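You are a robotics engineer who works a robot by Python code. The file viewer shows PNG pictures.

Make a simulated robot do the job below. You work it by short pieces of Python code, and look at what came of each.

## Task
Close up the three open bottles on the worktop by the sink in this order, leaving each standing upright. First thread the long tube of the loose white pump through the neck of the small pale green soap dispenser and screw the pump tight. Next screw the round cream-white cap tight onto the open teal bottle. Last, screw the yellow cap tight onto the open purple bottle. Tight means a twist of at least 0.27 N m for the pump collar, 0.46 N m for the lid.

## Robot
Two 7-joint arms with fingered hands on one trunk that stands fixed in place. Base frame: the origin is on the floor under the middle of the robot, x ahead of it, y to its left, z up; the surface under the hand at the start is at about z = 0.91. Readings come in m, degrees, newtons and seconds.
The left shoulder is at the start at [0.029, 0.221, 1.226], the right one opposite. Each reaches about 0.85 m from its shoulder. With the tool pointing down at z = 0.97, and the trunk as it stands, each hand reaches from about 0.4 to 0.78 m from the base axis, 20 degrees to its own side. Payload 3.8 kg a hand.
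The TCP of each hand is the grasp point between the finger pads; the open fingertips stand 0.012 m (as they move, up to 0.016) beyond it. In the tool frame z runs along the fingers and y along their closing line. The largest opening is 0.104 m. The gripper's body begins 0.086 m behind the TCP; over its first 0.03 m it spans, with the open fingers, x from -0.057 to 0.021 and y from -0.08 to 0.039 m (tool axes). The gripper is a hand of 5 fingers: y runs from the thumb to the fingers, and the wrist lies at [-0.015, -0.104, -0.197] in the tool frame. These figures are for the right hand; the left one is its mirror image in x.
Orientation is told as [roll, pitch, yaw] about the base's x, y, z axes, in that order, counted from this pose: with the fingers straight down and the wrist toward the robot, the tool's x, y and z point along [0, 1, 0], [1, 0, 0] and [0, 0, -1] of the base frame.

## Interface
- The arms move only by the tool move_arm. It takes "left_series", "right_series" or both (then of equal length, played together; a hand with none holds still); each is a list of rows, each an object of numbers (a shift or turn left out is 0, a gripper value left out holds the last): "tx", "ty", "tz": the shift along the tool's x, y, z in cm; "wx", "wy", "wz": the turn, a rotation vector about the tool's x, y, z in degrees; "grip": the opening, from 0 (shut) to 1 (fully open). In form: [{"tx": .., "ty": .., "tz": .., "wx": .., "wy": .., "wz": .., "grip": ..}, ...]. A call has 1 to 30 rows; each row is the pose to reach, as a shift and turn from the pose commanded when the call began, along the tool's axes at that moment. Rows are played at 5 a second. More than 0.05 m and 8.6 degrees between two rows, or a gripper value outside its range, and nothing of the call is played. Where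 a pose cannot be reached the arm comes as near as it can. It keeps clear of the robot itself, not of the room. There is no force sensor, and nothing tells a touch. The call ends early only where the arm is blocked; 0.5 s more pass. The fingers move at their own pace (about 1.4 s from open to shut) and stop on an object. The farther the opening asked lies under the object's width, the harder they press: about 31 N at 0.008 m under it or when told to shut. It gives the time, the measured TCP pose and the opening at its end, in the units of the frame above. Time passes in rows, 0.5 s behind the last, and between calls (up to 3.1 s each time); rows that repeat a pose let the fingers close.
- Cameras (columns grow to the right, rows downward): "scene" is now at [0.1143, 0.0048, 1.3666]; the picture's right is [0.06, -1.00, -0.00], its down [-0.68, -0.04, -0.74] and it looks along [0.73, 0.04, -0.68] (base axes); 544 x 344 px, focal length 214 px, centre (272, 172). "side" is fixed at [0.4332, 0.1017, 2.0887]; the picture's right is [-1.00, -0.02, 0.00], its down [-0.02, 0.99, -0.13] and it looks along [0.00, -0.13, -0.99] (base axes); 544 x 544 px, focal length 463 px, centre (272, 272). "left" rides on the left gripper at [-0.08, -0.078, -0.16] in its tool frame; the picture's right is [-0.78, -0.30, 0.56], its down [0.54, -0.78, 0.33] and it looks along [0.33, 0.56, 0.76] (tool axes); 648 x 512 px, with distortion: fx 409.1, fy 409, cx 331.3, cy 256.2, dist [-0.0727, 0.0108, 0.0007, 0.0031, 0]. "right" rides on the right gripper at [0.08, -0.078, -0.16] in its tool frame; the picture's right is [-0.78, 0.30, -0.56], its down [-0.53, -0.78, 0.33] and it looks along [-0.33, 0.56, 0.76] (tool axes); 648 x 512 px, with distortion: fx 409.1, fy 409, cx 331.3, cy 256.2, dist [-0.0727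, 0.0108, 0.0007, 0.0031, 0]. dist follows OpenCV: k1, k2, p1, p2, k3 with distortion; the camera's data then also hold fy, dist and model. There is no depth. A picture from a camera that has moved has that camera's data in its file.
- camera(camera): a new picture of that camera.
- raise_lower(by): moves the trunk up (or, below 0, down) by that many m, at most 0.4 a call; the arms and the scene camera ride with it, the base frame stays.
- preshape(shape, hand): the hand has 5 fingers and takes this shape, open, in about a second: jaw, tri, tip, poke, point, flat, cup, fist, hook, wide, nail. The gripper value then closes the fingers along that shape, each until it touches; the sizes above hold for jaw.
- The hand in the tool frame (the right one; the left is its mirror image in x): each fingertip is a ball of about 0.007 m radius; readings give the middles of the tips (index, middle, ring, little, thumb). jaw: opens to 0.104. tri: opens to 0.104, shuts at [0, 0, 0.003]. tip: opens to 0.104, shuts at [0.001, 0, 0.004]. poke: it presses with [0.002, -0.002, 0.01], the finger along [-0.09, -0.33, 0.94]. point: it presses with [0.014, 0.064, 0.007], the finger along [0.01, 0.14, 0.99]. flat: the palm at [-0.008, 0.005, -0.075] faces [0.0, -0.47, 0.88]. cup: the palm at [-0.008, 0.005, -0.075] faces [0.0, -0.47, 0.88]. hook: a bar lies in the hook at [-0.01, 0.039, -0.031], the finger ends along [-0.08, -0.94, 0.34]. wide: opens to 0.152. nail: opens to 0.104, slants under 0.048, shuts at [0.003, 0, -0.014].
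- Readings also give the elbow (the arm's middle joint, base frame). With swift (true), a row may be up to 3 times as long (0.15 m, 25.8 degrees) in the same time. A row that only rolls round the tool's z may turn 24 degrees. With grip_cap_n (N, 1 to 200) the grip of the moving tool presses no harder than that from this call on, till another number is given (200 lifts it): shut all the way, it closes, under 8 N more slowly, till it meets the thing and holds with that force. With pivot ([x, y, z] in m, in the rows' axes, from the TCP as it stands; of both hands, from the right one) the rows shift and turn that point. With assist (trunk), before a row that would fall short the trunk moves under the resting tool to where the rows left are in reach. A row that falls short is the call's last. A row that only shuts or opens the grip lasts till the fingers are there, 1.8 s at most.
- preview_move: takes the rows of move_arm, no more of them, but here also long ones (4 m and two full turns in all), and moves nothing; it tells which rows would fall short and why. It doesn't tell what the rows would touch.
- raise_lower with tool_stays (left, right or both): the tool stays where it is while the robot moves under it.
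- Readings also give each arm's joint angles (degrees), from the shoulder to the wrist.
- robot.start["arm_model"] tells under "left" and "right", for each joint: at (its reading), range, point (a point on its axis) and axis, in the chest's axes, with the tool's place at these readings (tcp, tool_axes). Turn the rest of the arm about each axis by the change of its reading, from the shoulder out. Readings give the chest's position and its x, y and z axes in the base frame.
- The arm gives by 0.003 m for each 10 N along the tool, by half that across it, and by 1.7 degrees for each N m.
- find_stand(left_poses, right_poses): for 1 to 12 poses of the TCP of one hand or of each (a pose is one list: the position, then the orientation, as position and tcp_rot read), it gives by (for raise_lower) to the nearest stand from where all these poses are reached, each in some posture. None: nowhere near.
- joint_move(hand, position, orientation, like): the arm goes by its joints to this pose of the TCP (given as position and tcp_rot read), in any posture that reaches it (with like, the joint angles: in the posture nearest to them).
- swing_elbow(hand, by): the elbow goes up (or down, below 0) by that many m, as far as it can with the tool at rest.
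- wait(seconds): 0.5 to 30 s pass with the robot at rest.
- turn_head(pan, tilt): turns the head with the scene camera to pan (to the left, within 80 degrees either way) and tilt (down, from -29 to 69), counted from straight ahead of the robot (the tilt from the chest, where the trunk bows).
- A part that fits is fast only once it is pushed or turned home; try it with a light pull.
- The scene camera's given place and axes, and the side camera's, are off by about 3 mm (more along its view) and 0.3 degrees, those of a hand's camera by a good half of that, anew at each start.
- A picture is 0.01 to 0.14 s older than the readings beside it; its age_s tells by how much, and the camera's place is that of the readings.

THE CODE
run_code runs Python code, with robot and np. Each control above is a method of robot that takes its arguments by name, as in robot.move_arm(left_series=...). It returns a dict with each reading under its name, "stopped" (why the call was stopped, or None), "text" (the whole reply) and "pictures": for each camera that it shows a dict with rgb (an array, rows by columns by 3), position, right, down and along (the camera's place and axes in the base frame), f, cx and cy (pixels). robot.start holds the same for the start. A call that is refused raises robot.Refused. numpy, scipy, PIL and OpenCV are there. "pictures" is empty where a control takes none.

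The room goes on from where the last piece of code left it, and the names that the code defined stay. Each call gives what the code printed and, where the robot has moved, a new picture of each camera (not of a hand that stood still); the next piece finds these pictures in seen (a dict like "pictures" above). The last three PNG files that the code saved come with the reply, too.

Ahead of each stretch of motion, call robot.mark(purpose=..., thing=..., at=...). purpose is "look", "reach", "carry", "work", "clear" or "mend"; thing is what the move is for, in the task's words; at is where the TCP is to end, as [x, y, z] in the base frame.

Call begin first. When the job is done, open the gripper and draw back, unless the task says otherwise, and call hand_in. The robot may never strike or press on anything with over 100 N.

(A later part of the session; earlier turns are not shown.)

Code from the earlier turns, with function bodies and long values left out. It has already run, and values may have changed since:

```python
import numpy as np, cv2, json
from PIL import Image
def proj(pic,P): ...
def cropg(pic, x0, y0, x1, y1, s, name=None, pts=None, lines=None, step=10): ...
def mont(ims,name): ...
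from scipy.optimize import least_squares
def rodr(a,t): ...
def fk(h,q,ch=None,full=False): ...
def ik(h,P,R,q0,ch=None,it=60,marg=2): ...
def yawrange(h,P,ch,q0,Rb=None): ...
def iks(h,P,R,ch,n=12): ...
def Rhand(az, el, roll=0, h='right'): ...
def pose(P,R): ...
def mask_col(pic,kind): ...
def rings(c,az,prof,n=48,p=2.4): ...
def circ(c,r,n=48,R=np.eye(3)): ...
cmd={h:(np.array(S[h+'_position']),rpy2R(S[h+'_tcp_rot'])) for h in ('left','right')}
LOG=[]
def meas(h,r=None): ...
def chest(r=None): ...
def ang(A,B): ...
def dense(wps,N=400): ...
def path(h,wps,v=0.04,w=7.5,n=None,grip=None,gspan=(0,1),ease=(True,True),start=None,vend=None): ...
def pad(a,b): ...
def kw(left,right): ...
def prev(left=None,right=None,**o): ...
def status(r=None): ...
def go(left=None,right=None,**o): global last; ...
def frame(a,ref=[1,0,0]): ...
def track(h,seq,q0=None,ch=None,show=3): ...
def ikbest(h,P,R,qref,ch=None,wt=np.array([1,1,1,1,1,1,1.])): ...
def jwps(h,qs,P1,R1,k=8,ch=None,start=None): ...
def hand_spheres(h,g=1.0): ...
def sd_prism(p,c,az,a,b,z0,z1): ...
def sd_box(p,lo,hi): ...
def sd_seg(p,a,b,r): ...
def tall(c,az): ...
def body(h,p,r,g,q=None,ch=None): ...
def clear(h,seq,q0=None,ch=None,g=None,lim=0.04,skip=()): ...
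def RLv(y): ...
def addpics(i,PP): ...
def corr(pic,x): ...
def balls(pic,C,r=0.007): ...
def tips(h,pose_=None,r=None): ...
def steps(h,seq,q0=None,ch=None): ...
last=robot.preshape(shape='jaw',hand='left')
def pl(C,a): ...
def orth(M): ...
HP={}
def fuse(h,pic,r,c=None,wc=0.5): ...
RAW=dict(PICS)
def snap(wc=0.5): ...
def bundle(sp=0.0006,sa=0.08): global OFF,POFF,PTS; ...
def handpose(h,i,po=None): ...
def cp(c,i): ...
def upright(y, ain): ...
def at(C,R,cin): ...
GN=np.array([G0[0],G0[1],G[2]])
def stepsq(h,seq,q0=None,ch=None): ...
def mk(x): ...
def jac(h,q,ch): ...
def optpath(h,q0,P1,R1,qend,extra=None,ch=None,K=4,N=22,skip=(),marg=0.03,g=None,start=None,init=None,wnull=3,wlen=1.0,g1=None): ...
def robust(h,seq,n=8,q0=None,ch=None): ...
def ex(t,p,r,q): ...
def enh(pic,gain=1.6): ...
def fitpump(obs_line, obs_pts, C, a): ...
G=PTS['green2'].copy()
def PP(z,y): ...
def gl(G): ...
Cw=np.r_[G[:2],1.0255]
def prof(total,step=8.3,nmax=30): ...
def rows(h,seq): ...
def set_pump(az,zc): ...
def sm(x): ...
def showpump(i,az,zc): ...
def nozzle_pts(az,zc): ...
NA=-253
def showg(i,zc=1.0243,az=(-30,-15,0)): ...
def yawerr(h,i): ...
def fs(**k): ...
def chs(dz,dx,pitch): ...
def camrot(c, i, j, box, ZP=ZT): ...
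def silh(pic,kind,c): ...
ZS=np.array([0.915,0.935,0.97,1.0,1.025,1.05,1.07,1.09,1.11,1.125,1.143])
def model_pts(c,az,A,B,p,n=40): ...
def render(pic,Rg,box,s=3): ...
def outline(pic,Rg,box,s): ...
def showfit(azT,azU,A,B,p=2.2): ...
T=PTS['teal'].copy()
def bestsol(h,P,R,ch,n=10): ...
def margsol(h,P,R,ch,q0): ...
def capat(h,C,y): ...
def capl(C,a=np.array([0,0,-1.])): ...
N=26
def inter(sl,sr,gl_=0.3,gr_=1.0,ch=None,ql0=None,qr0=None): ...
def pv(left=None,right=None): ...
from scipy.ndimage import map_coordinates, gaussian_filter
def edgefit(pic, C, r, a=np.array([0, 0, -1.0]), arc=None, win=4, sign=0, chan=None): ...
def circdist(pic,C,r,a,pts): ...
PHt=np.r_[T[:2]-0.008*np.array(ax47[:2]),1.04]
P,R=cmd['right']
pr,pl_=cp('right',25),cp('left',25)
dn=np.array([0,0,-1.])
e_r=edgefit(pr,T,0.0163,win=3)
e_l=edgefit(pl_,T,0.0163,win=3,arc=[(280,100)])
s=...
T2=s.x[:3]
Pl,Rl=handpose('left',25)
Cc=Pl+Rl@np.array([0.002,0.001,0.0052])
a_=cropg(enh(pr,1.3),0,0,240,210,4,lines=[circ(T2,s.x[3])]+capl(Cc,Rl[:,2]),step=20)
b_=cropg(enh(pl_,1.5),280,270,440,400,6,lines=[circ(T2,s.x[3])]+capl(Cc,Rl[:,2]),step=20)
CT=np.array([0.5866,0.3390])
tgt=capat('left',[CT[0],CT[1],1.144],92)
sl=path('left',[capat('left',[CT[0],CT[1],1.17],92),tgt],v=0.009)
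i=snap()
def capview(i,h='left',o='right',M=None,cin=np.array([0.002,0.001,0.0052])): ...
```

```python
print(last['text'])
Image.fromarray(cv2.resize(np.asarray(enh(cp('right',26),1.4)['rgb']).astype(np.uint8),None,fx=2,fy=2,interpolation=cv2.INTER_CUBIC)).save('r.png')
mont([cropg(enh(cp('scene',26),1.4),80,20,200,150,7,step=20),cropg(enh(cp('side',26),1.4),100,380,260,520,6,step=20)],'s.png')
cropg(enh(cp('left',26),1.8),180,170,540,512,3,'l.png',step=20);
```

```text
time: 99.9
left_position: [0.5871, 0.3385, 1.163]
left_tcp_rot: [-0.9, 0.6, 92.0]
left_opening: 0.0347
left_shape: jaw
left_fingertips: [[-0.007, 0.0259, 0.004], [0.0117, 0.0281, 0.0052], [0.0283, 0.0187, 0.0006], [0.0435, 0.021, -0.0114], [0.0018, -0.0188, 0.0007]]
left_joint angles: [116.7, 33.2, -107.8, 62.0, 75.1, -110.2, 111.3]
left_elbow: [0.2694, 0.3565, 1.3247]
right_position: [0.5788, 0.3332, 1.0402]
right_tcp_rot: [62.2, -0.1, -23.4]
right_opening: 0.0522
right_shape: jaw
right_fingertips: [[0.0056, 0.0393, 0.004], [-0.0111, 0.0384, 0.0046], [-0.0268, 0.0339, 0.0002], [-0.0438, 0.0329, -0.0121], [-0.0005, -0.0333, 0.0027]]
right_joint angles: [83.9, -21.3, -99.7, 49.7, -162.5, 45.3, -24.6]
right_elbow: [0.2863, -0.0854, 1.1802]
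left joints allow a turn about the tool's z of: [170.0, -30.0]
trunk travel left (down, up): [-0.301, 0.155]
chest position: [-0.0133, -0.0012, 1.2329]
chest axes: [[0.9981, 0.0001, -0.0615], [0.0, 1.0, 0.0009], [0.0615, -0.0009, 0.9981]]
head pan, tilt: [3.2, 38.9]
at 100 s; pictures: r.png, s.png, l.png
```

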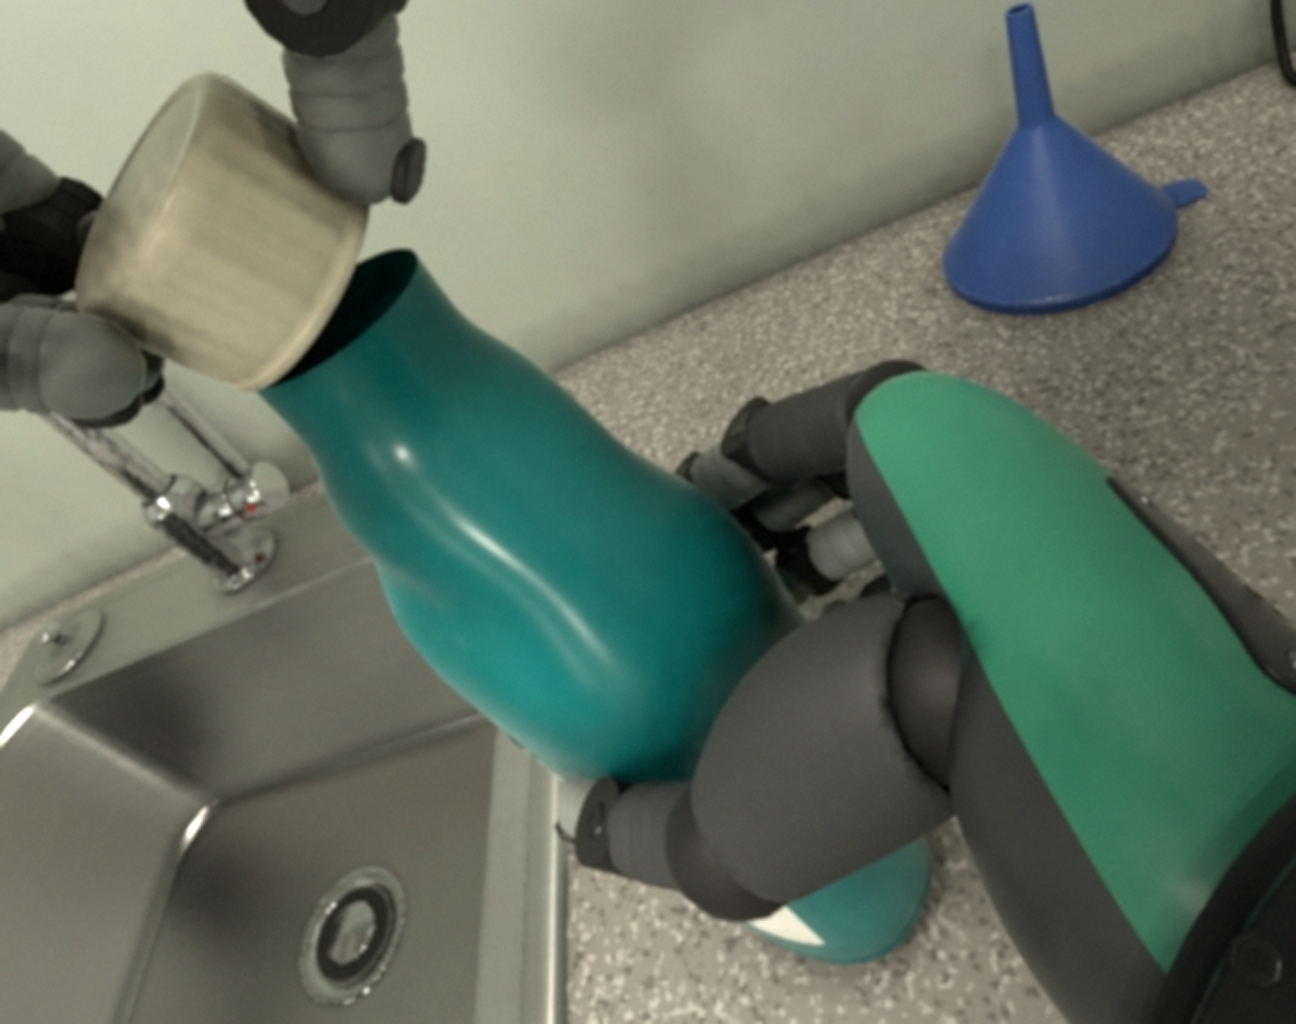

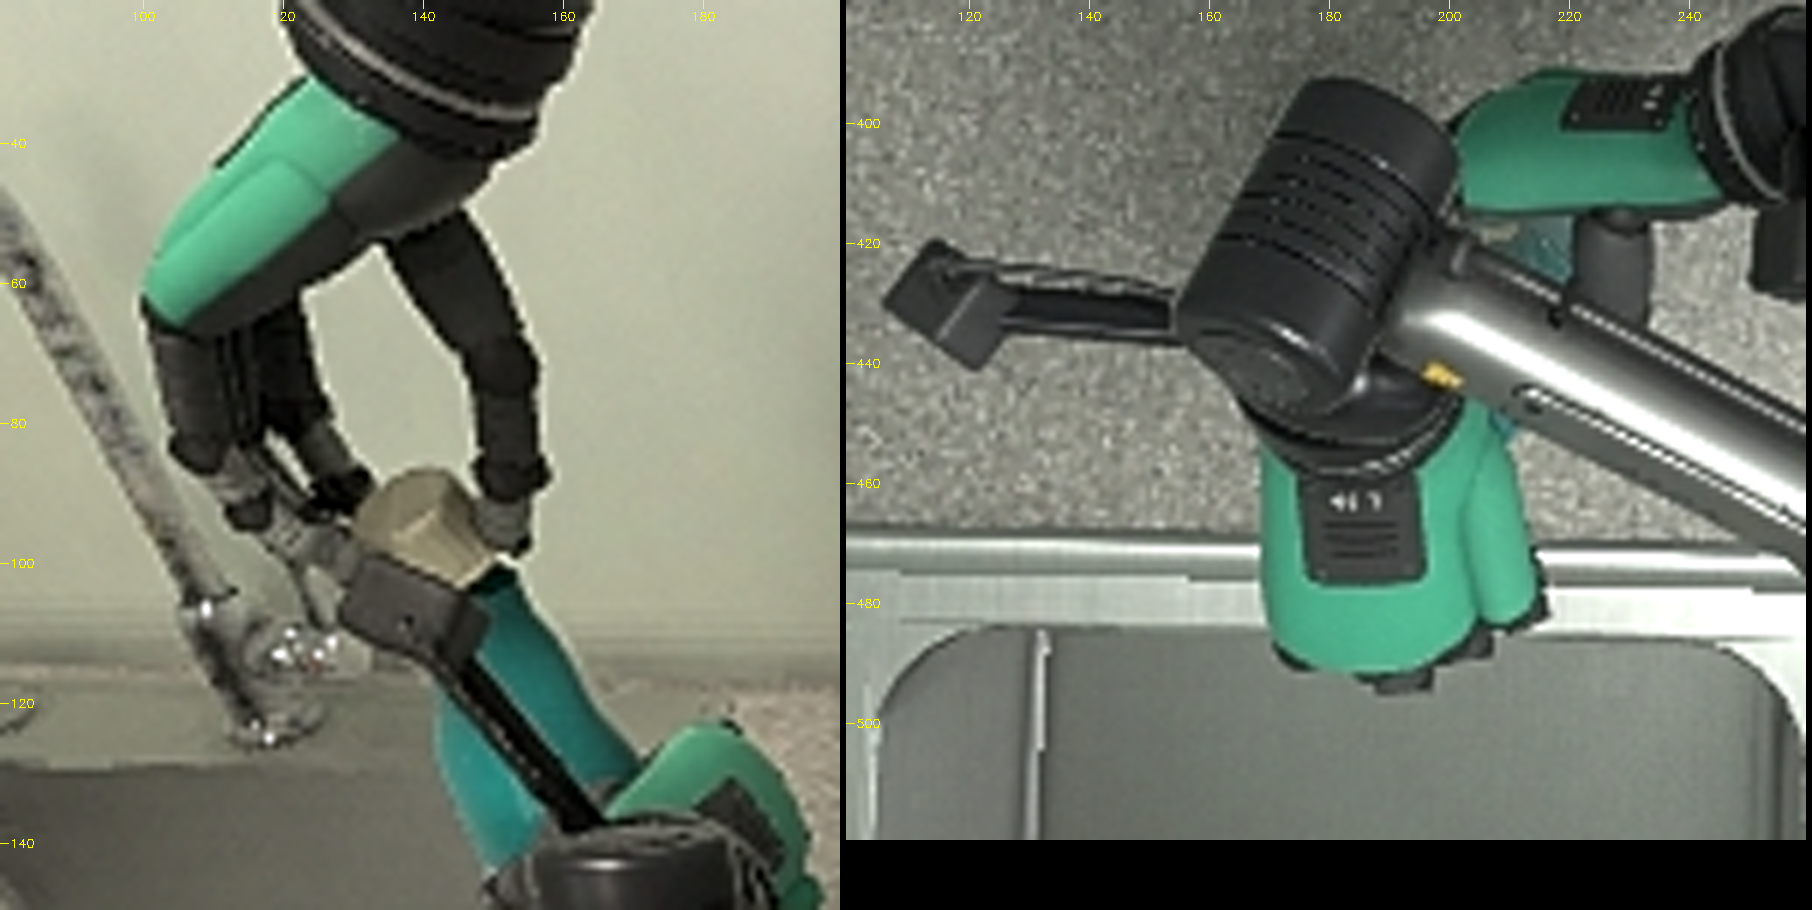

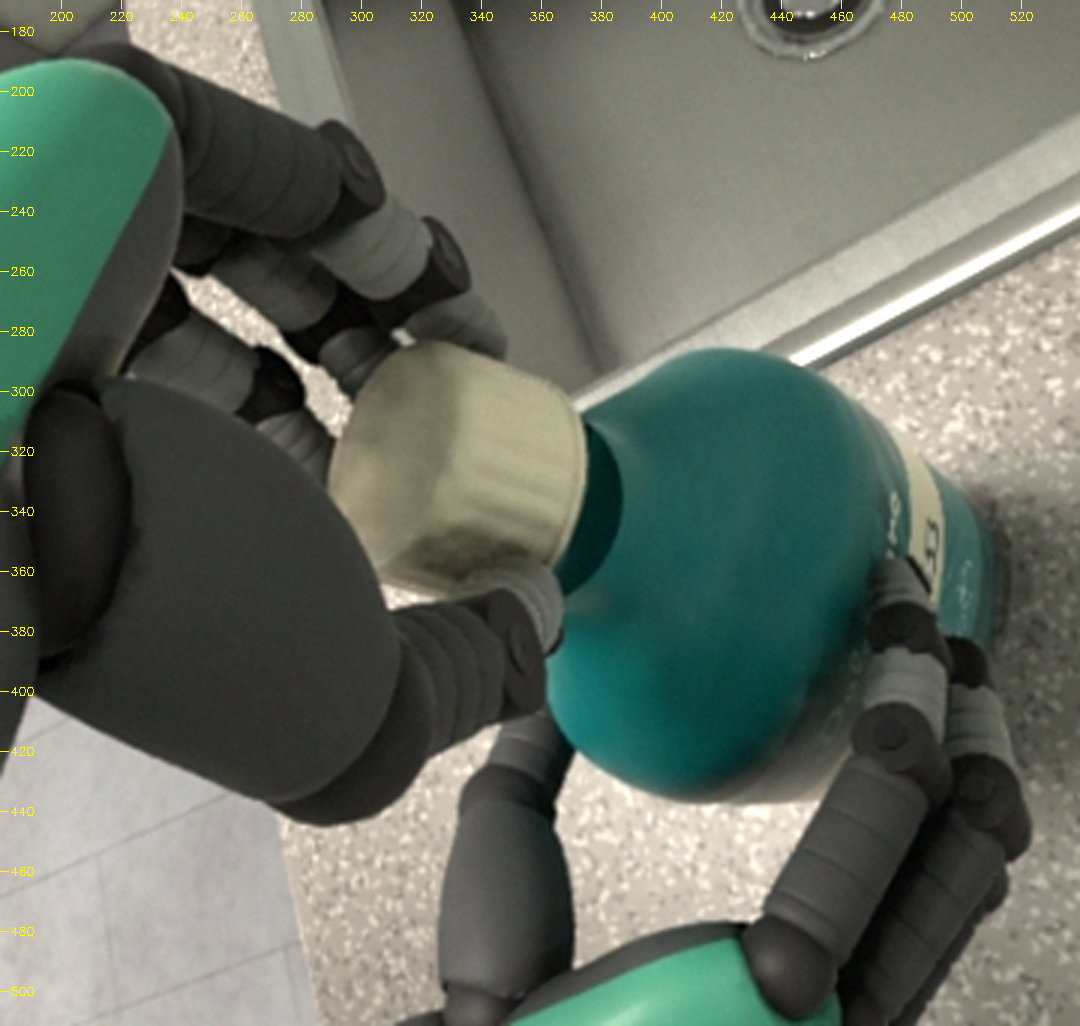

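```python
i=snap(0)
pr,pl_=cp('right',i),cp('left',i)
def cream(pic):
    a=gaussian_filter(np.asarray(pic['rgb']).astype(float),(1,1,0)); return a
a_=cropg(enh(pr,1.4),25,20,225,215,5,step=10)
b_=cropg(enh(pl_,2.0),275,270,400,390,7,step=10)
mont([a_,b_],'a.png')
e_r=edgefit(pr,T2,0.0166,win=3,arc=[(300,100)])
print(circdist(pr,T2,0.0166,dn,e_r).round(1))
print(tips('left').round(4)); print(meas('left'))
```

```text
snap 27 {'left': array([-1.6,  0.1, 14.3]), 'right': array([-3.4, -0.2,  0.8])}
[ 2.5  2.   1.2  0.5 -1.  -1.3 -1.  -1.5 -2.  -2.3 -2.3 -2.3 -2.5 -2.5
 -2.8 -2.5 -2.8  1.7  0.5 -0.8 -2.  -2.5]
[[0.5933 0.3646 1.1588]
 [0.5745 0.3661 1.1573]
 [0.5582 0.3562 1.1618]
 [0.5427 0.3581 1.1735]
 [0.586  0.3196 1.1625]]
(array([0.5871, 0.3385, 1.163 ]), array([[-0.9993, -0.0349,  0.0161],
       [-0.0351,  0.9993, -0.0099],
       [-0.0157, -0.0105, -0.9998]]))
at 100 s; pictures: a.png
```

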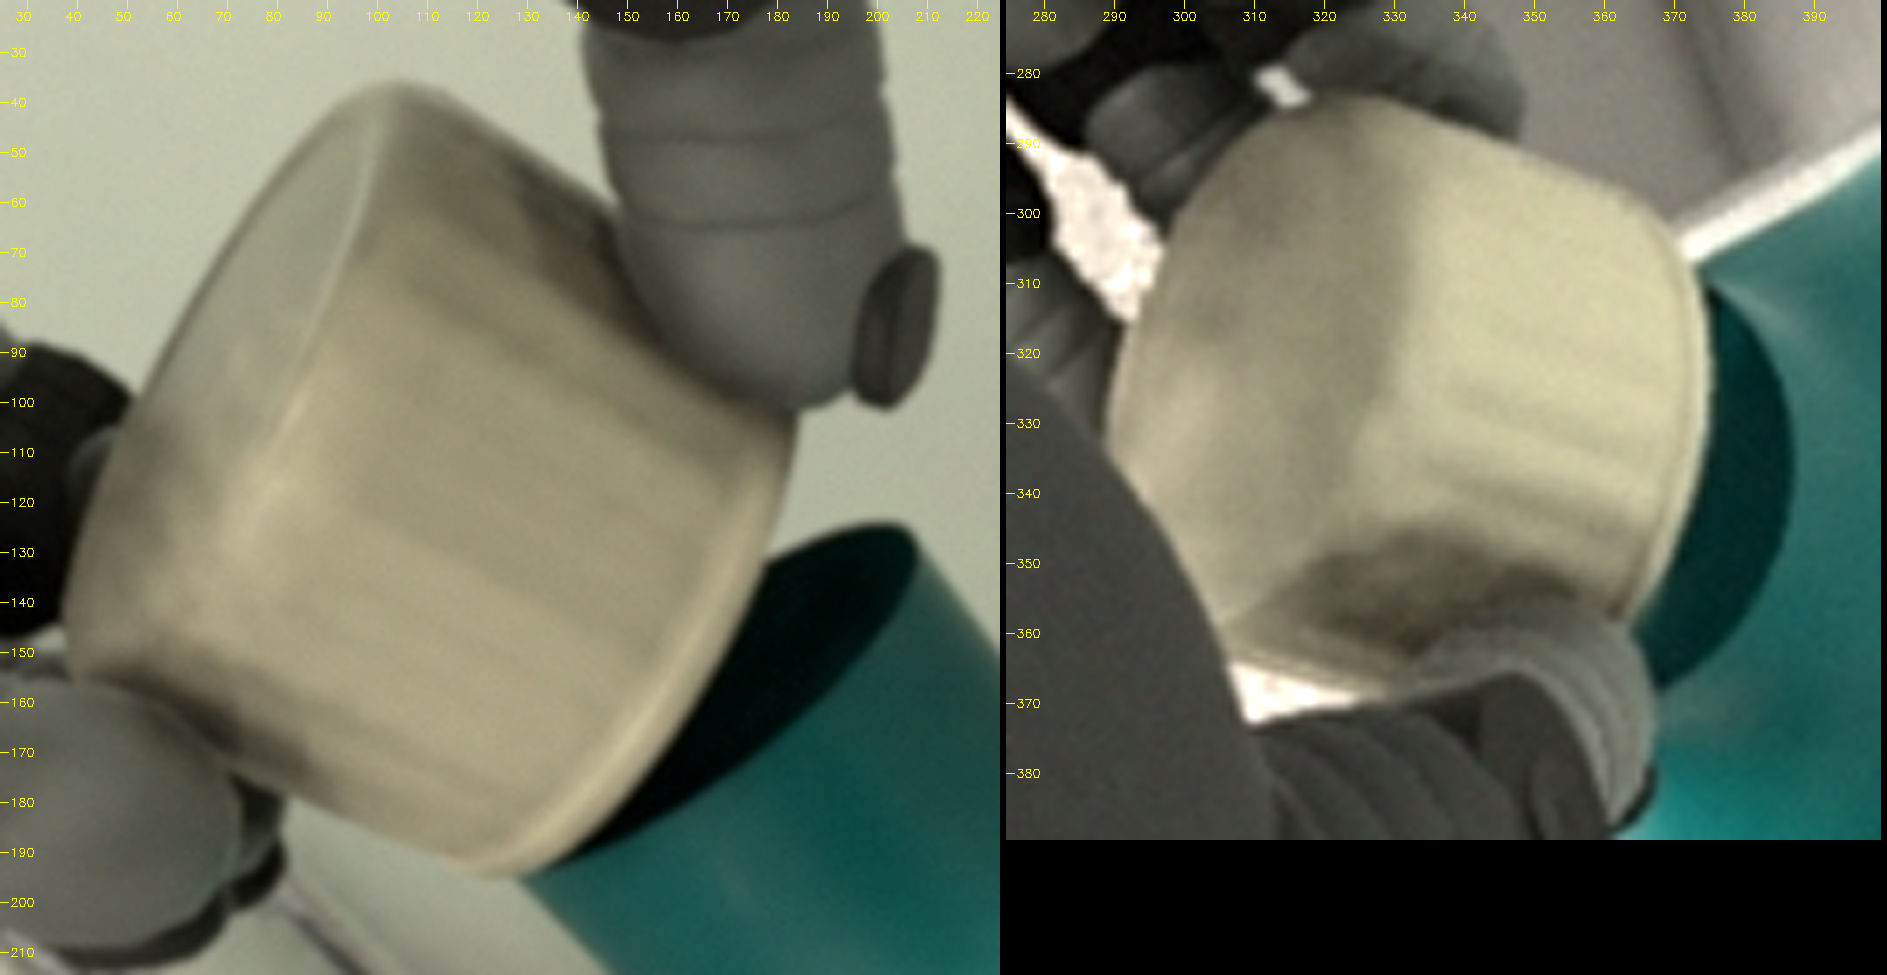

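```python
from scipy.spatial import ConvexHull
def px(L,x0,y0,s,ox=0): return (np.array(L,float)-[ox,0])/s+[x0,y0]-0.5
sr_=px([(400,80),(330,115),(255,200),(180,315),(130,405),(80,530),(62,630),(300,805),(400,848),(490,880),(560,855),(640,770),(710,670),(765,565),(795,440),(500,130),(590,190)],25,20,5)
sl_=px([(1350,95),(1270,120),(1185,205),(1140,320),(1108,420),(1450,118),(1600,180),(1670,225),(1705,300),(1714,380),(1698,490),(1660,590),(1300,680),(1390,695)],275,270,7,1006)
def cyl_pts(C,a,rt=0.0185,rb=0.0193,H=0.0235):
    F=frame(a,[0.9,0.1,0.1]); 
    return np.r_[circ(C-a*H/2,rt-0.0012,60,F),circ(C-a*(H/2-0.0015),rt,60,F),circ(C+a*(H/2-0.001),rb,60,F),circ(C+a*H/2,rb-0.0005,60,F)]
def sil(pic,P,pts):
    q=proj(pic,P); E=ConvexHull(q).equations; return (pts@E[:,:2].T+E[:,2]).max(1)
def silline(pic,P):
    q=proj(pic,P); v=ConvexHull(q).vertices; return P[np.r_[v,v[0]]]
def axv(x): 
    v=np.array([x[0],x[1],-1.]); return v/np.linalg.norm(v)
def f(x):
    P=cyl_pts(x[:3],axv(x[3:5]),x[5],x[6],x[7])
    return np.r_[sil(pr,P,sr_),sil(pl_,P,sl_),(x[5:8]-[0.0185,0.0193,0.0235])*1000]
s=least_squares(f,np.r_[0.585,0.345,1.16,0.2,-0.4,0.0185,0.0193,0.0235],x_scale=[1e-3]*3+[.05]*2+[1e-3]*3)
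print(s.x.round(4),np.sqrt(np.mean(s.fun**2)),s.fun.round(1))
Ct,at_=s.x[:3],axv(s.x[3:5]); print('tilt',np.degrees(np.arccos(-at_[2])),'axis',at_)
# mouth in the same pictures
e_r=px([(790,550),(830,533),(880,522),(910,535),(905,590),(860,660),(790,735),(700,800),(620,845)],25,20,5)
e_l=px([(1715,290),(1760,335),(1788,400),(1795,470),(1775,560),(1735,630),(1680,680)],275,270,7,1006)
s2=least_squares(lambda x:np.r_[circdist(pr,x[:3],0.0166,dn,e_r),circdist(pl_,x[:3],0.0166,dn,e_l)],T2,x_scale=1e-3); print('mouth',s2.x.round(4),s2.fun.round(1))
M3=s2.x
B=Ct+at_*s.x[7]/2; print('bottom centre rel mouth mm',((B-M3)*1000).round(1))
rim=circ(B,s.x[6],12,frame(at_,[1,0,0.]))-M3
print(np.c_[rim*1000,np.hypot(rim[:,0],rim[:,1])*1000].round(1))
print('tips rel mouth',((tips('left')-M3)*1000).round(1))
P=cyl_pts(Ct,at_,*s.x[5:8])
mont([cropg(enh(pr,1.4),25,20,225,215,4,lines=[silline(pr,P),circ(M3,0.0166),circ(B,s.x[6],48,frame(at_,[1,0,0.]))],step=20),cropg(enh(pl_,2.0),275,270,400,390,6,lines=[silline(pl_,P),circ(M3,0.0166),circ(B,s.x[6],48,frame(at_,[1,0,0.]))],step=20)],'a.png')
```

```text
[ 0.5829  0.3437  1.1627  0.3148 -0.2407  0.0192  0.0201  0.0239] 0.6971112754412182 [ 0.7 -0.2  0.   0.1  0.6  0.5  0.1  1.2  0.   0.6  0.8 -0.5 -0.4  0.1
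 -1.   0.3  0.1 -0.7 -0.9 -0.5 -1.7 -0.3  0.4 -1.4 -0.2  0.2  0.4  0.5
  0.8  0.2 -1.5  0.7  0.8  0.4]
tilt 21.617458006284274 axis [ 0.2927 -0.2237 -0.9297]
mouth [0.5865 0.3401 1.1431] [-0.4 -0.5 -0.6  0.4  0.8  0.1 -0.8 -0.4 -0.5  0.2 -0.2 -0.2 -0.1  0.1
 -0.1 -0.3]
bottom centre rel mouth mm [-0.1  0.9  8.5]
[[ -0.1  20.5   3.8  20.5]
 [  9.5  18.6   7.3  20.9]
 [ 16.5  11.9  11.1  20.4]
 [ 19.1   2.3  14.2  19.3]
 [ 16.5  -7.7  15.8  18.2]
 [  9.5 -15.3  15.4  18. ]
 [ -0.1 -18.6  13.2  18.6]
 [ -9.8 -16.7   9.7  19.4]
 [-16.8 -10.    5.9  19.6]
 [-19.4  -0.4   2.8  19.4]
 [-16.8   9.5   1.2  19.3]
 [ -9.8  17.2   1.6  19.8]
 [ -0.1  20.5   3.8  20.5]]
tips rel mouth [[  6.7  24.5  15.8]
 [-12.   26.   14.3]
 [-28.4  16.1  18.7]
 [-43.8  18.   30.4]
 [ -0.6 -20.4  19.4]]
at 100 s; pictures: a.png
```

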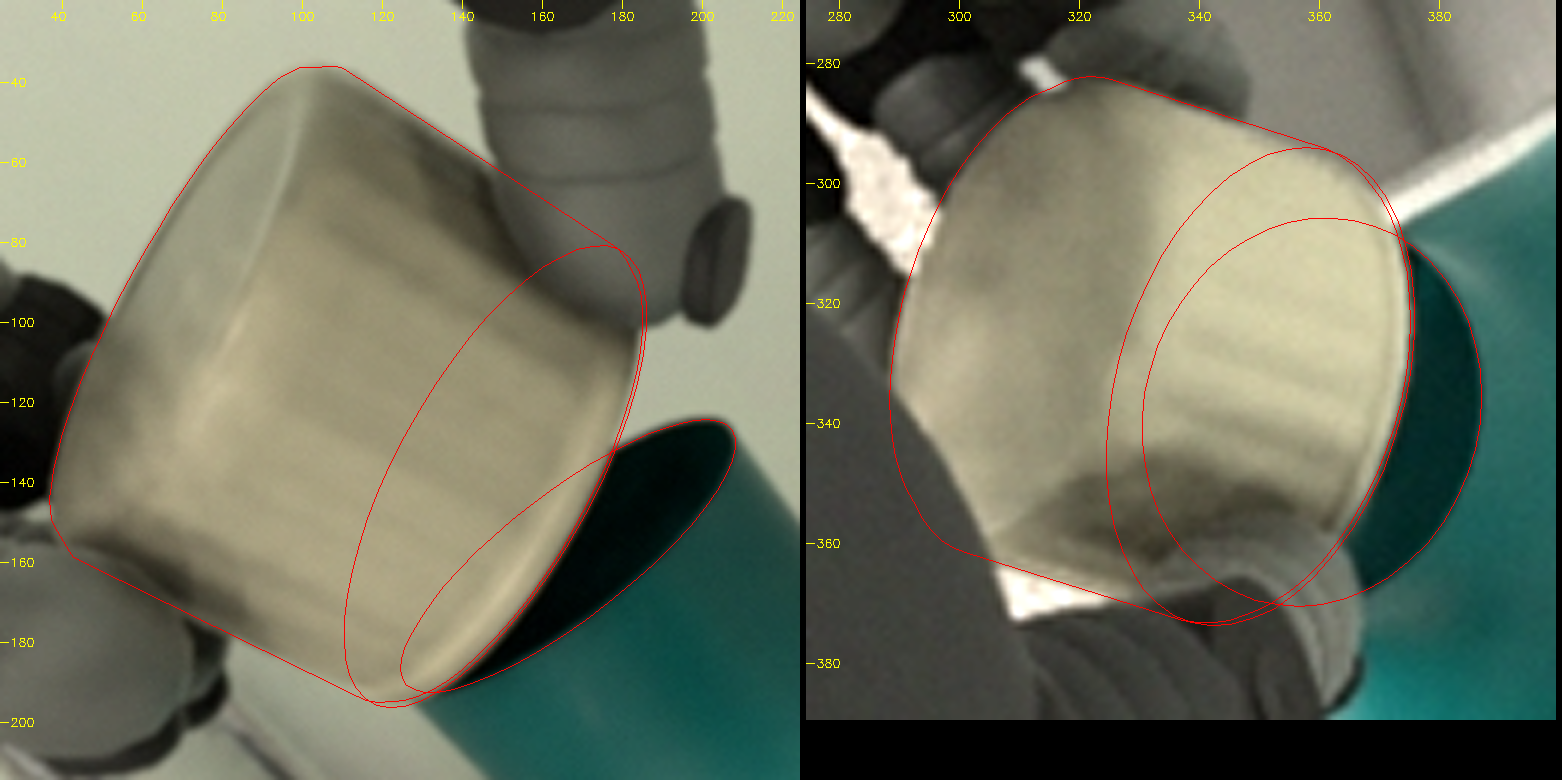

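```python
for k,r in enumerate(LOG):
    print(k,r['time'],np.array(r['left_position']).round(4),r['left_tcp_rot'],r['left_opening'],'|',np.array(r['right_position']).round(3),r['right_opening'])
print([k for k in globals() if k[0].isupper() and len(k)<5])
ims=[]
for j in range(8,21):
    p=cp('right',j); u,v=proj(p,np.array([[G[0],G[1],1.02]]))[0]
    print(j,HP[('left',j)][0].round(3),HP[('right',j)][0].round(3),round(u),round(v))
```

```text
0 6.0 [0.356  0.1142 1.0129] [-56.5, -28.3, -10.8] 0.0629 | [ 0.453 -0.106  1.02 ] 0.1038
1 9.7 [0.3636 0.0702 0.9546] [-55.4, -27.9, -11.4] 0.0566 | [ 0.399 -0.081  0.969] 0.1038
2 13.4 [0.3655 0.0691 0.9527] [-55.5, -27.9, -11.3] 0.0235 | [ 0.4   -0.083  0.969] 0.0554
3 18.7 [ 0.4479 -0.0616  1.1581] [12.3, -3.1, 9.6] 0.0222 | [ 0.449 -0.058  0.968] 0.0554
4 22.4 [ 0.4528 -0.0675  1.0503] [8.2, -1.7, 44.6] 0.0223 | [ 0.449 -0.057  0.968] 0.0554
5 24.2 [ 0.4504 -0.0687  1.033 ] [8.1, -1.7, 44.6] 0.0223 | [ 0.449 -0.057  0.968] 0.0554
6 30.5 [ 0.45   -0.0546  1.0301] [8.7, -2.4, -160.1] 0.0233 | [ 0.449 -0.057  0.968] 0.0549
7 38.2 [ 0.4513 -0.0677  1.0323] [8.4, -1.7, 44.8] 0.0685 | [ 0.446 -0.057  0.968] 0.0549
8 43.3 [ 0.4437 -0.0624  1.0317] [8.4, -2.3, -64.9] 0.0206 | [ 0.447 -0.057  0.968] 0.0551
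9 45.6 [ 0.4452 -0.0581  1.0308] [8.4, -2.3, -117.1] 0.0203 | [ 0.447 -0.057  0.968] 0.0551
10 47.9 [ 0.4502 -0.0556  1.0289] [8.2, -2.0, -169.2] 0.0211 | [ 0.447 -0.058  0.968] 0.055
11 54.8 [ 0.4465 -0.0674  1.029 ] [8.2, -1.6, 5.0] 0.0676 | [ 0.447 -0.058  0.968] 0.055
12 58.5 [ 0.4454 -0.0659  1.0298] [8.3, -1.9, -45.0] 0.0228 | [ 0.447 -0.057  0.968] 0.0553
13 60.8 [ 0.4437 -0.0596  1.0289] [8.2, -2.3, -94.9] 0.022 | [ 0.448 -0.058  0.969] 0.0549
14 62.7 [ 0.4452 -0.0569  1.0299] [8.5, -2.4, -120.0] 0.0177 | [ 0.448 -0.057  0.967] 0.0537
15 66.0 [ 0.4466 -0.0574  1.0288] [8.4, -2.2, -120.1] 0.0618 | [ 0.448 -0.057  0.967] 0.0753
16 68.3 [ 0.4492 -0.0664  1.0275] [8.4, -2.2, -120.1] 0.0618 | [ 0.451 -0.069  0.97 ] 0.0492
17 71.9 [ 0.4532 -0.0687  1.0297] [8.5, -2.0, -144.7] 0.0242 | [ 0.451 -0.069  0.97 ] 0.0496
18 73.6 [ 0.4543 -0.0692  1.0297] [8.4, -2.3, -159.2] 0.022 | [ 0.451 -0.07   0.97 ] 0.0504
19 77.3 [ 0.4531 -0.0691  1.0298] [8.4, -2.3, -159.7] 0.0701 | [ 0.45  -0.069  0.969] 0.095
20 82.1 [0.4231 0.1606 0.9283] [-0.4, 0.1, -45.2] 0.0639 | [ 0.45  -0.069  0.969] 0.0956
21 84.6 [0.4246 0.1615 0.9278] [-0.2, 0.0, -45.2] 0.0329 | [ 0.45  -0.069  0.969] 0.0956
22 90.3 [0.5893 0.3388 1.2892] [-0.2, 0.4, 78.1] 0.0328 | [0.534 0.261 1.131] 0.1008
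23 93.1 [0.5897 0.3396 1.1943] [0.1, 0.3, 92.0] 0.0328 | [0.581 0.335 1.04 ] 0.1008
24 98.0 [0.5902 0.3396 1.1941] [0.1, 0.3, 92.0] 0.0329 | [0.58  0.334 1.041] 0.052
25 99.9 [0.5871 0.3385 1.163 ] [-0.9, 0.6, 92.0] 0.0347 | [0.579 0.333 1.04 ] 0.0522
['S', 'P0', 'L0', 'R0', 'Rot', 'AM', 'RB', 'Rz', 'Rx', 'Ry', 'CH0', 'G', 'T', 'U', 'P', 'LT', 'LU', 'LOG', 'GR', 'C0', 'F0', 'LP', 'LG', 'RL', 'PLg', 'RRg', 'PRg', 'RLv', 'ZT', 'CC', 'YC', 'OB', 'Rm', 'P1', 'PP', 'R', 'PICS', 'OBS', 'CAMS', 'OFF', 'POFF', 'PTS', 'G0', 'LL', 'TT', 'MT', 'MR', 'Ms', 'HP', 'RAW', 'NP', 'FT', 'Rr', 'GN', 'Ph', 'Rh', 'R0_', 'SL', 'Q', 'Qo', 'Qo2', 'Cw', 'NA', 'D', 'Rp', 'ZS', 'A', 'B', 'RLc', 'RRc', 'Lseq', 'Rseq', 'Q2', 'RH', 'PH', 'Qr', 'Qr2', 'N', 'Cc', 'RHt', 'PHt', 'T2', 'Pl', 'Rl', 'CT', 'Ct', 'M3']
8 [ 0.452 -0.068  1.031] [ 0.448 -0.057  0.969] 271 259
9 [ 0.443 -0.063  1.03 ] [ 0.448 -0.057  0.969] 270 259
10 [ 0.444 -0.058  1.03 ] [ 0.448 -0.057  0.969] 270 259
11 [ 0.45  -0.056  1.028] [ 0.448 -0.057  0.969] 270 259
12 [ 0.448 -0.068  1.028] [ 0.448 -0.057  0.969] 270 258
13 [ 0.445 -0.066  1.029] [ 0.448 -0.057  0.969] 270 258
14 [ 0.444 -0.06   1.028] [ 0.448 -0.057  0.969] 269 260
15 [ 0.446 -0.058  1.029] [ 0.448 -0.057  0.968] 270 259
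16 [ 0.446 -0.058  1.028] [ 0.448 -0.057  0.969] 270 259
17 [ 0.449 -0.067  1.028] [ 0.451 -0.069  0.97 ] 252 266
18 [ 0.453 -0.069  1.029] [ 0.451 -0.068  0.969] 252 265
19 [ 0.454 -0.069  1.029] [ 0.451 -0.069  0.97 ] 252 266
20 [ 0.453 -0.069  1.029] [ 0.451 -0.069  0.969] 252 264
at 100 s; pictures: none, as the robot has not moved
```

```python
ims=[]
for j in (3,4,5,6,7,11,14,20):
    if ('right',j) in RAW:
        im=cropg(enh(RAW[('right',j)],1.2),150,140,350,340,2,step=50); cv2.putText(im,str(j),(330,380),0,1,(255,0,0),2); ims.append(im)
        print(j,HP[('left',j)][0].round(4))
Image.fromarray(np.concatenate([np.concatenate(ims[:4],1),np.concatenate(ims[4:8],1)],0)).save('a.png')
print(N,NA,ZS,GN,Cw)
```

```text
3 [0.3641 0.0686 0.9523]
4 [ 0.4475 -0.0625  1.1571]
5 [ 0.4527 -0.0675  1.0499]
6 [ 0.4518 -0.0682  1.0312]
7 [ 0.4489 -0.0557  1.0293]
11 [ 0.4496 -0.0558  1.0284]
14 [ 0.4442 -0.0601  1.0281]
20 [ 0.453  -0.0693  1.029 ]
26 -253 [0.915 0.935 0.97  1.    1.025 1.05  1.07  1.09  1.11  1.125 1.143] [ 0.4495 -0.0595  1.0291] [ 0.4492 -0.0622  1.0255]
at 100 s; pictures: a.png
```

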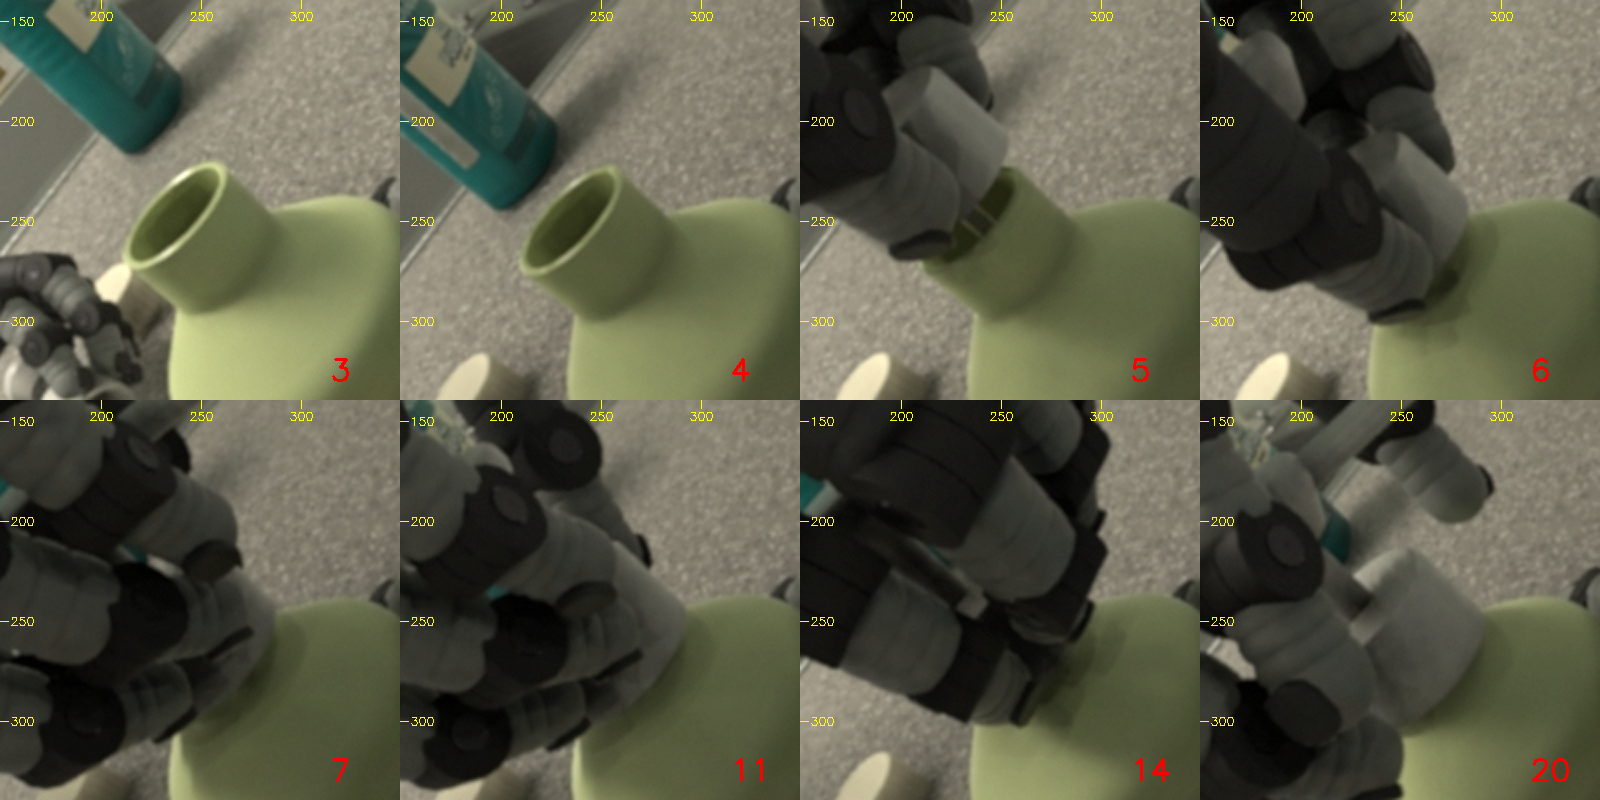

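```python
P,R=cmd['left']
tgt=(P+[0,0,0.0175],R)
robot.mark(purpose='mend',thing='cream-white cap',at=tgt[0].round(3).tolist())
go(left=path('left',[tgt],n=5))
print(last['left_fingertips'])
i=snap(0.3)
pr,pl_=cp('right',i),cp('left',i)
a_=cropg(enh(pr,1.4),15,10,225,215,5,step=10)
b_=cropg(enh(pl_,2.0),275,270,400,390,7,step=10)
mont([a_,b_],'a.png')
```

```text
t 101.4 stopped None chest [-0.0113, -0.0003, 1.2321] [0.998, 0.0, -0.0637]
left [0.5871 0.3398 1.1683] [0.0, 0.2, 91.9] open 0.0322 err mm [-1.   1.5  2.8] deg [-0.2  -0.01 -0.1 ] q [116.9, 32.6, -107.6, 60.9, 74.9, -111.0, 110.1] elbow [0.2735, 0.3582, 1.323]
right [0.5793 0.3337 1.0404] [62.1, 0.0, -23.4] open 0.0518 err mm [-2.6 -0.3  0.4] deg [ 0.09 -0.04  0.1 ] q [84.1, -21.0, -99.6, 50.4, -162.5, 45.8, -24.6] elbow [0.2854, -0.0909, 1.1811]
left joints allow a turn about the tool's z of: [170.0, -30.0]
[[-0.007, 0.0248, 0.0045], [0.0108, 0.0266, 0.0051], [0.0283, 0.0187, 0.0006], [0.0435, 0.021, -0.0114], [0.0011, -0.0203, 0.0022]]
snap 28 {'left': array([-0.7,  1. ,  1.3]), 'right': array([-1.4,  0.2,  0.6])}
at 101 s; pictures: scene, left, side, a.png
```

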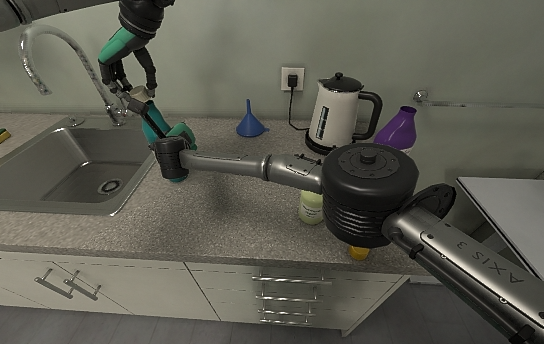

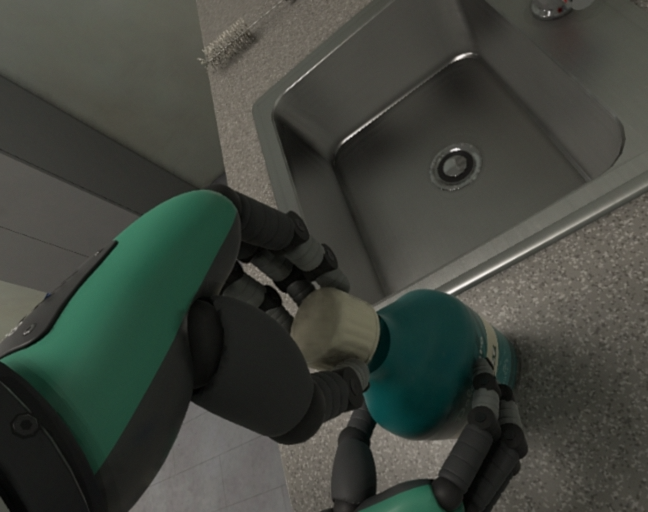

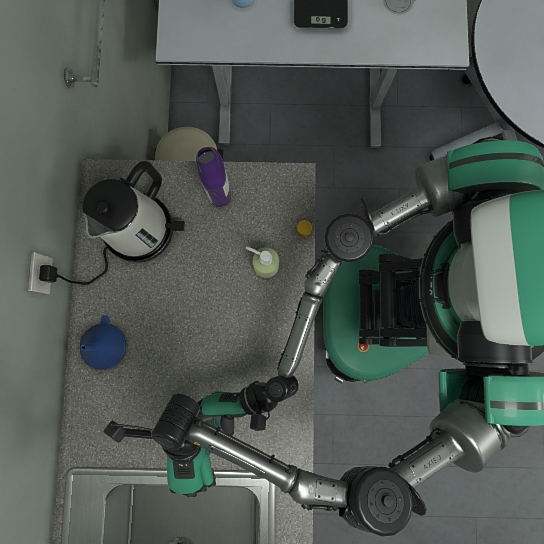

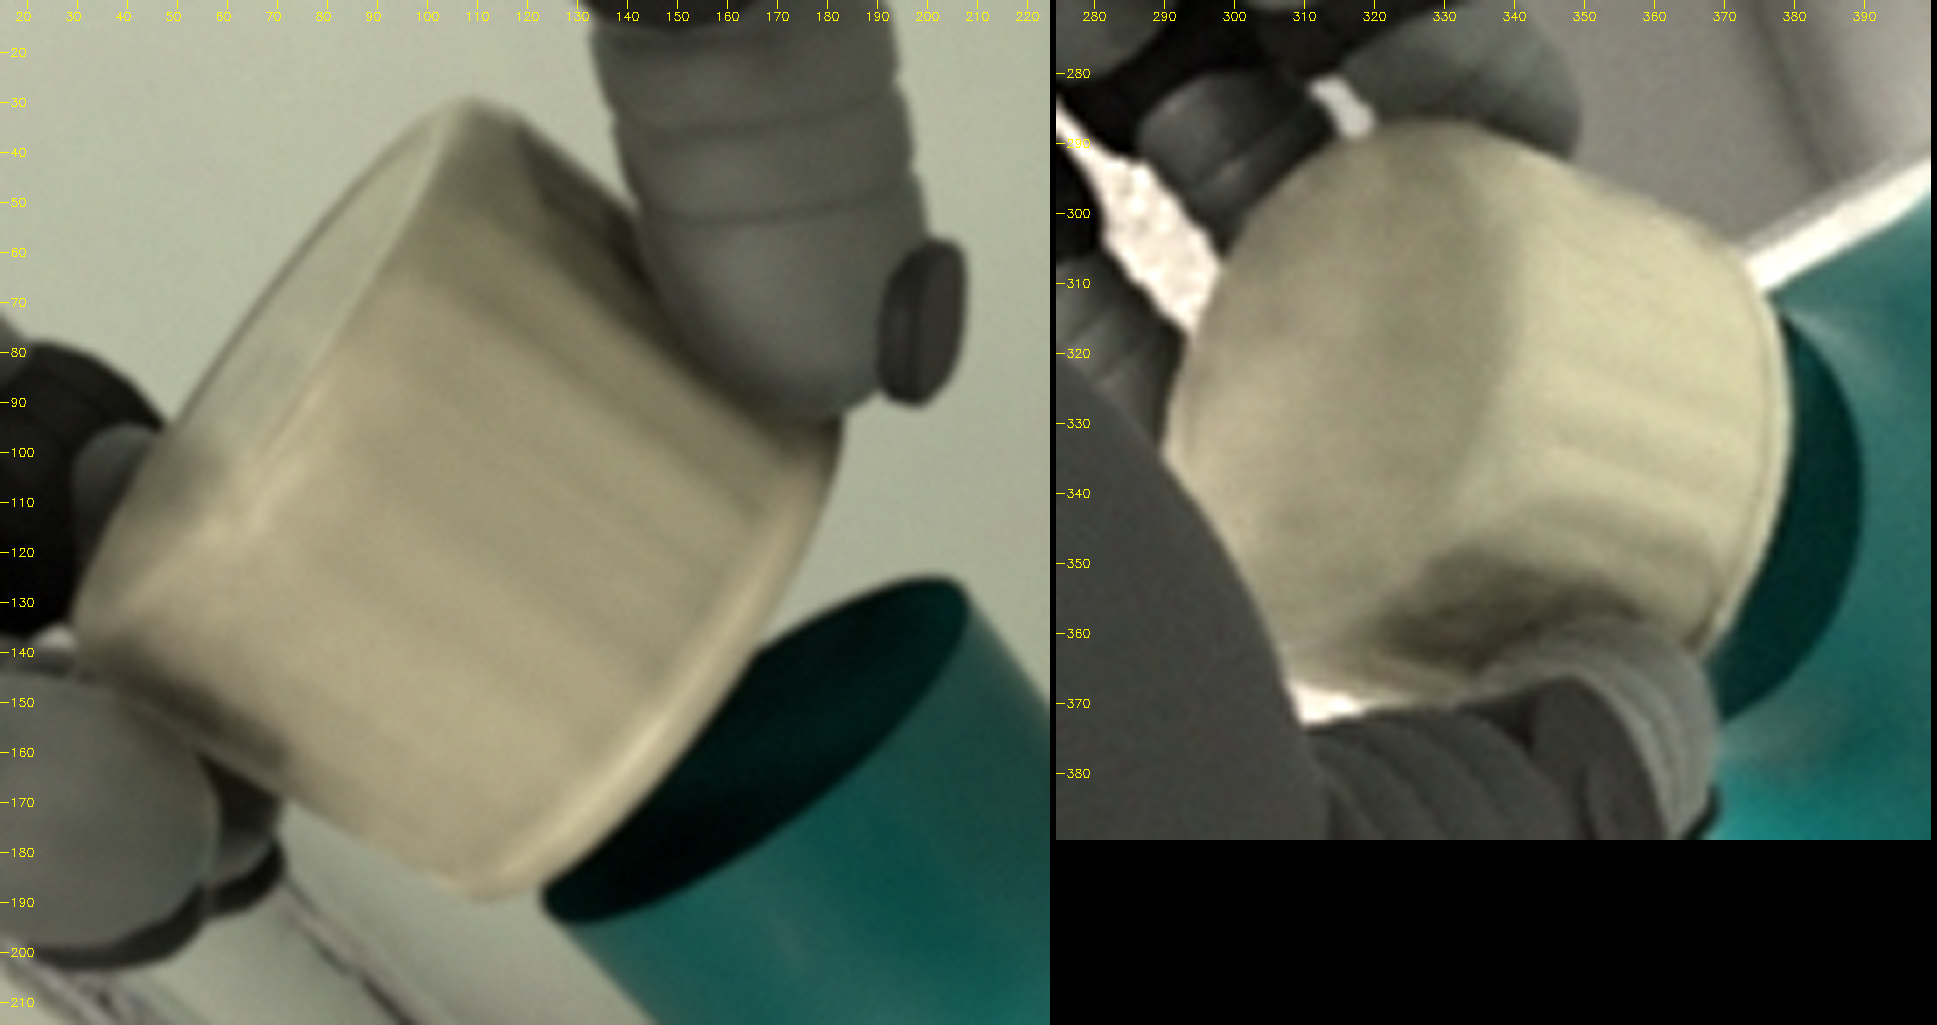

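```python
def fitcap(pr,pl_,sr_,sl_,e_r,e_l,x0,dims=(0.0188,0.0197,0.0237),M0=None,show=True):
    def f(x):
        P=cyl_pts(x[:3],axv(x[3:5]),*dims)
        return np.r_[sil(pr,P,sr_),sil(pl_,P,sl_)]
    s=least_squares(f,x0,x_scale=[1e-3]*3+[.05]*2)
    Ct,a=s.x[:3],axv(s.x[3:5]); print('cap',Ct.round(4),'tilt',np.degrees(np.arccos(-a[2])).round(1),'axis',a.round(3),'rms',np.sqrt(np.mean(s.fun**2)).round(2))
    s2=least_squares(lambda x:np.r_[circdist(pr,x[:3],0.0166,dn,e_r),circdist(pl_,x[:3],0.0166,dn,e_l) if len(e_l) else (x[:2]-M0[:2])*300],T2 if M0 is None else M0,x_scale=1e-3); M=s2.x; print('mouth',M.round(4),np.sqrt(np.mean(s2.fun**2)).round(2))
    B=Ct+a*dims[2]/2; print('bottom centre rel mouth mm',((B-M)*1000).round(1))
    return Ct,a,M,B
sr_=px([(470,97),(420,120),(340,195),(250,305),(165,430),(100,545),(72,615),(300,812),(400,868),(480,902),(560,875),(660,780),(750,660),(810,540),(842,430),(540,135),(620,200)],15,10,5)
sl_=px([(1430,118),(1340,150),(1250,220),(1195,320),(1166,430),(1520,135),(1640,195),(1740,250),(1780,320),(1792,400),(1780,500),(1745,600),(1380,705),(1450,700)],275,270,7,1056)
e_r=px([(800,628),(880,590),(935,576),(966,595),(945,670),(870,755),(780,830),(680,895),(590,922),(545,905)],15,10,5)
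e_l=px([(1800,322),(1845,385),(1863,470),(1855,560),(1815,645),(1760,700)],275,270,7,1056)
Ct,at_,M3,B=fitcap(pr,pl_,sr_,sl_,e_r,e_l,np.r_[0.585,0.345,1.165,0.2,-0.2])
rim=circ(B,0.0197,12,frame(at_,[1,0,0.]))-M3
print(np.c_[rim*1000,np.hypot(rim[:,0],rim[:,1])*1000].round(1))
Pl,Rl=handpose('left',i)
print('tips rel mouth',((tips('left',(Pl,Rl))-M3)*1000).round(1))
print('cap in tool',Rl.T@(Ct-Pl),Rl.T@at_)
P=cyl_pts(Ct,at_,0.0188,0.0197,0.0237)
mont([cropg(enh(pr,1.4),15,10,225,215,4,lines=[silline(pr,P),circ(M3,0.0166),circ(B,0.0197,48,frame(at_,[1,0,0.]))],step=20),cropg(enh(pl_,2.0),275,270,400,390,6,lines=[silline(pl_,P),circ(M3,0.0166),circ(B,0.0197,48,frame(at_,[1,0,0.]))],step=20)],'a.png')
```

```text
cap [0.5841 0.3431 1.1646] tilt 15.3 axis [ 0.199 -0.174 -0.964] rms 1.02
mouth [0.5866 0.3398 1.1434] 0.47
bottom centre rel mouth mm [-0.1  1.2  9.8]
[[ -0.1  20.5   6.3  20.5]
 [  9.5  18.3   8.7  20.6]
 [ 16.6  11.5  11.4  20.2]
 [ 19.2   1.9  13.6  19.3]
 [ 16.6  -7.9  14.9  18.4]
 [  9.5 -15.3  14.7  18. ]
 [ -0.1 -18.2  13.3  18.2]
 [ -9.8 -16.   10.9  18.7]
 [-16.8  -9.1   8.2  19.2]
 [-19.4   0.5   5.9  19.4]
 [-16.8  10.3   4.7  19.7]
 [ -9.8  17.6   4.8  20.1]
 [ -0.1  20.5   6.3  20.5]]
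tips rel mouth [[  7.   24.5  18.8]
 [-10.9  25.6  18.1]
 [-28.1  17.2  22.7]
 [-43.4  19.   34.7]
 [  0.4 -20.9  21.2]]
cap in tool [0.0032 0.0039 0.0021] [-0.1924 -0.1782  0.965 ]
at 101 s; pictures: a.png
```

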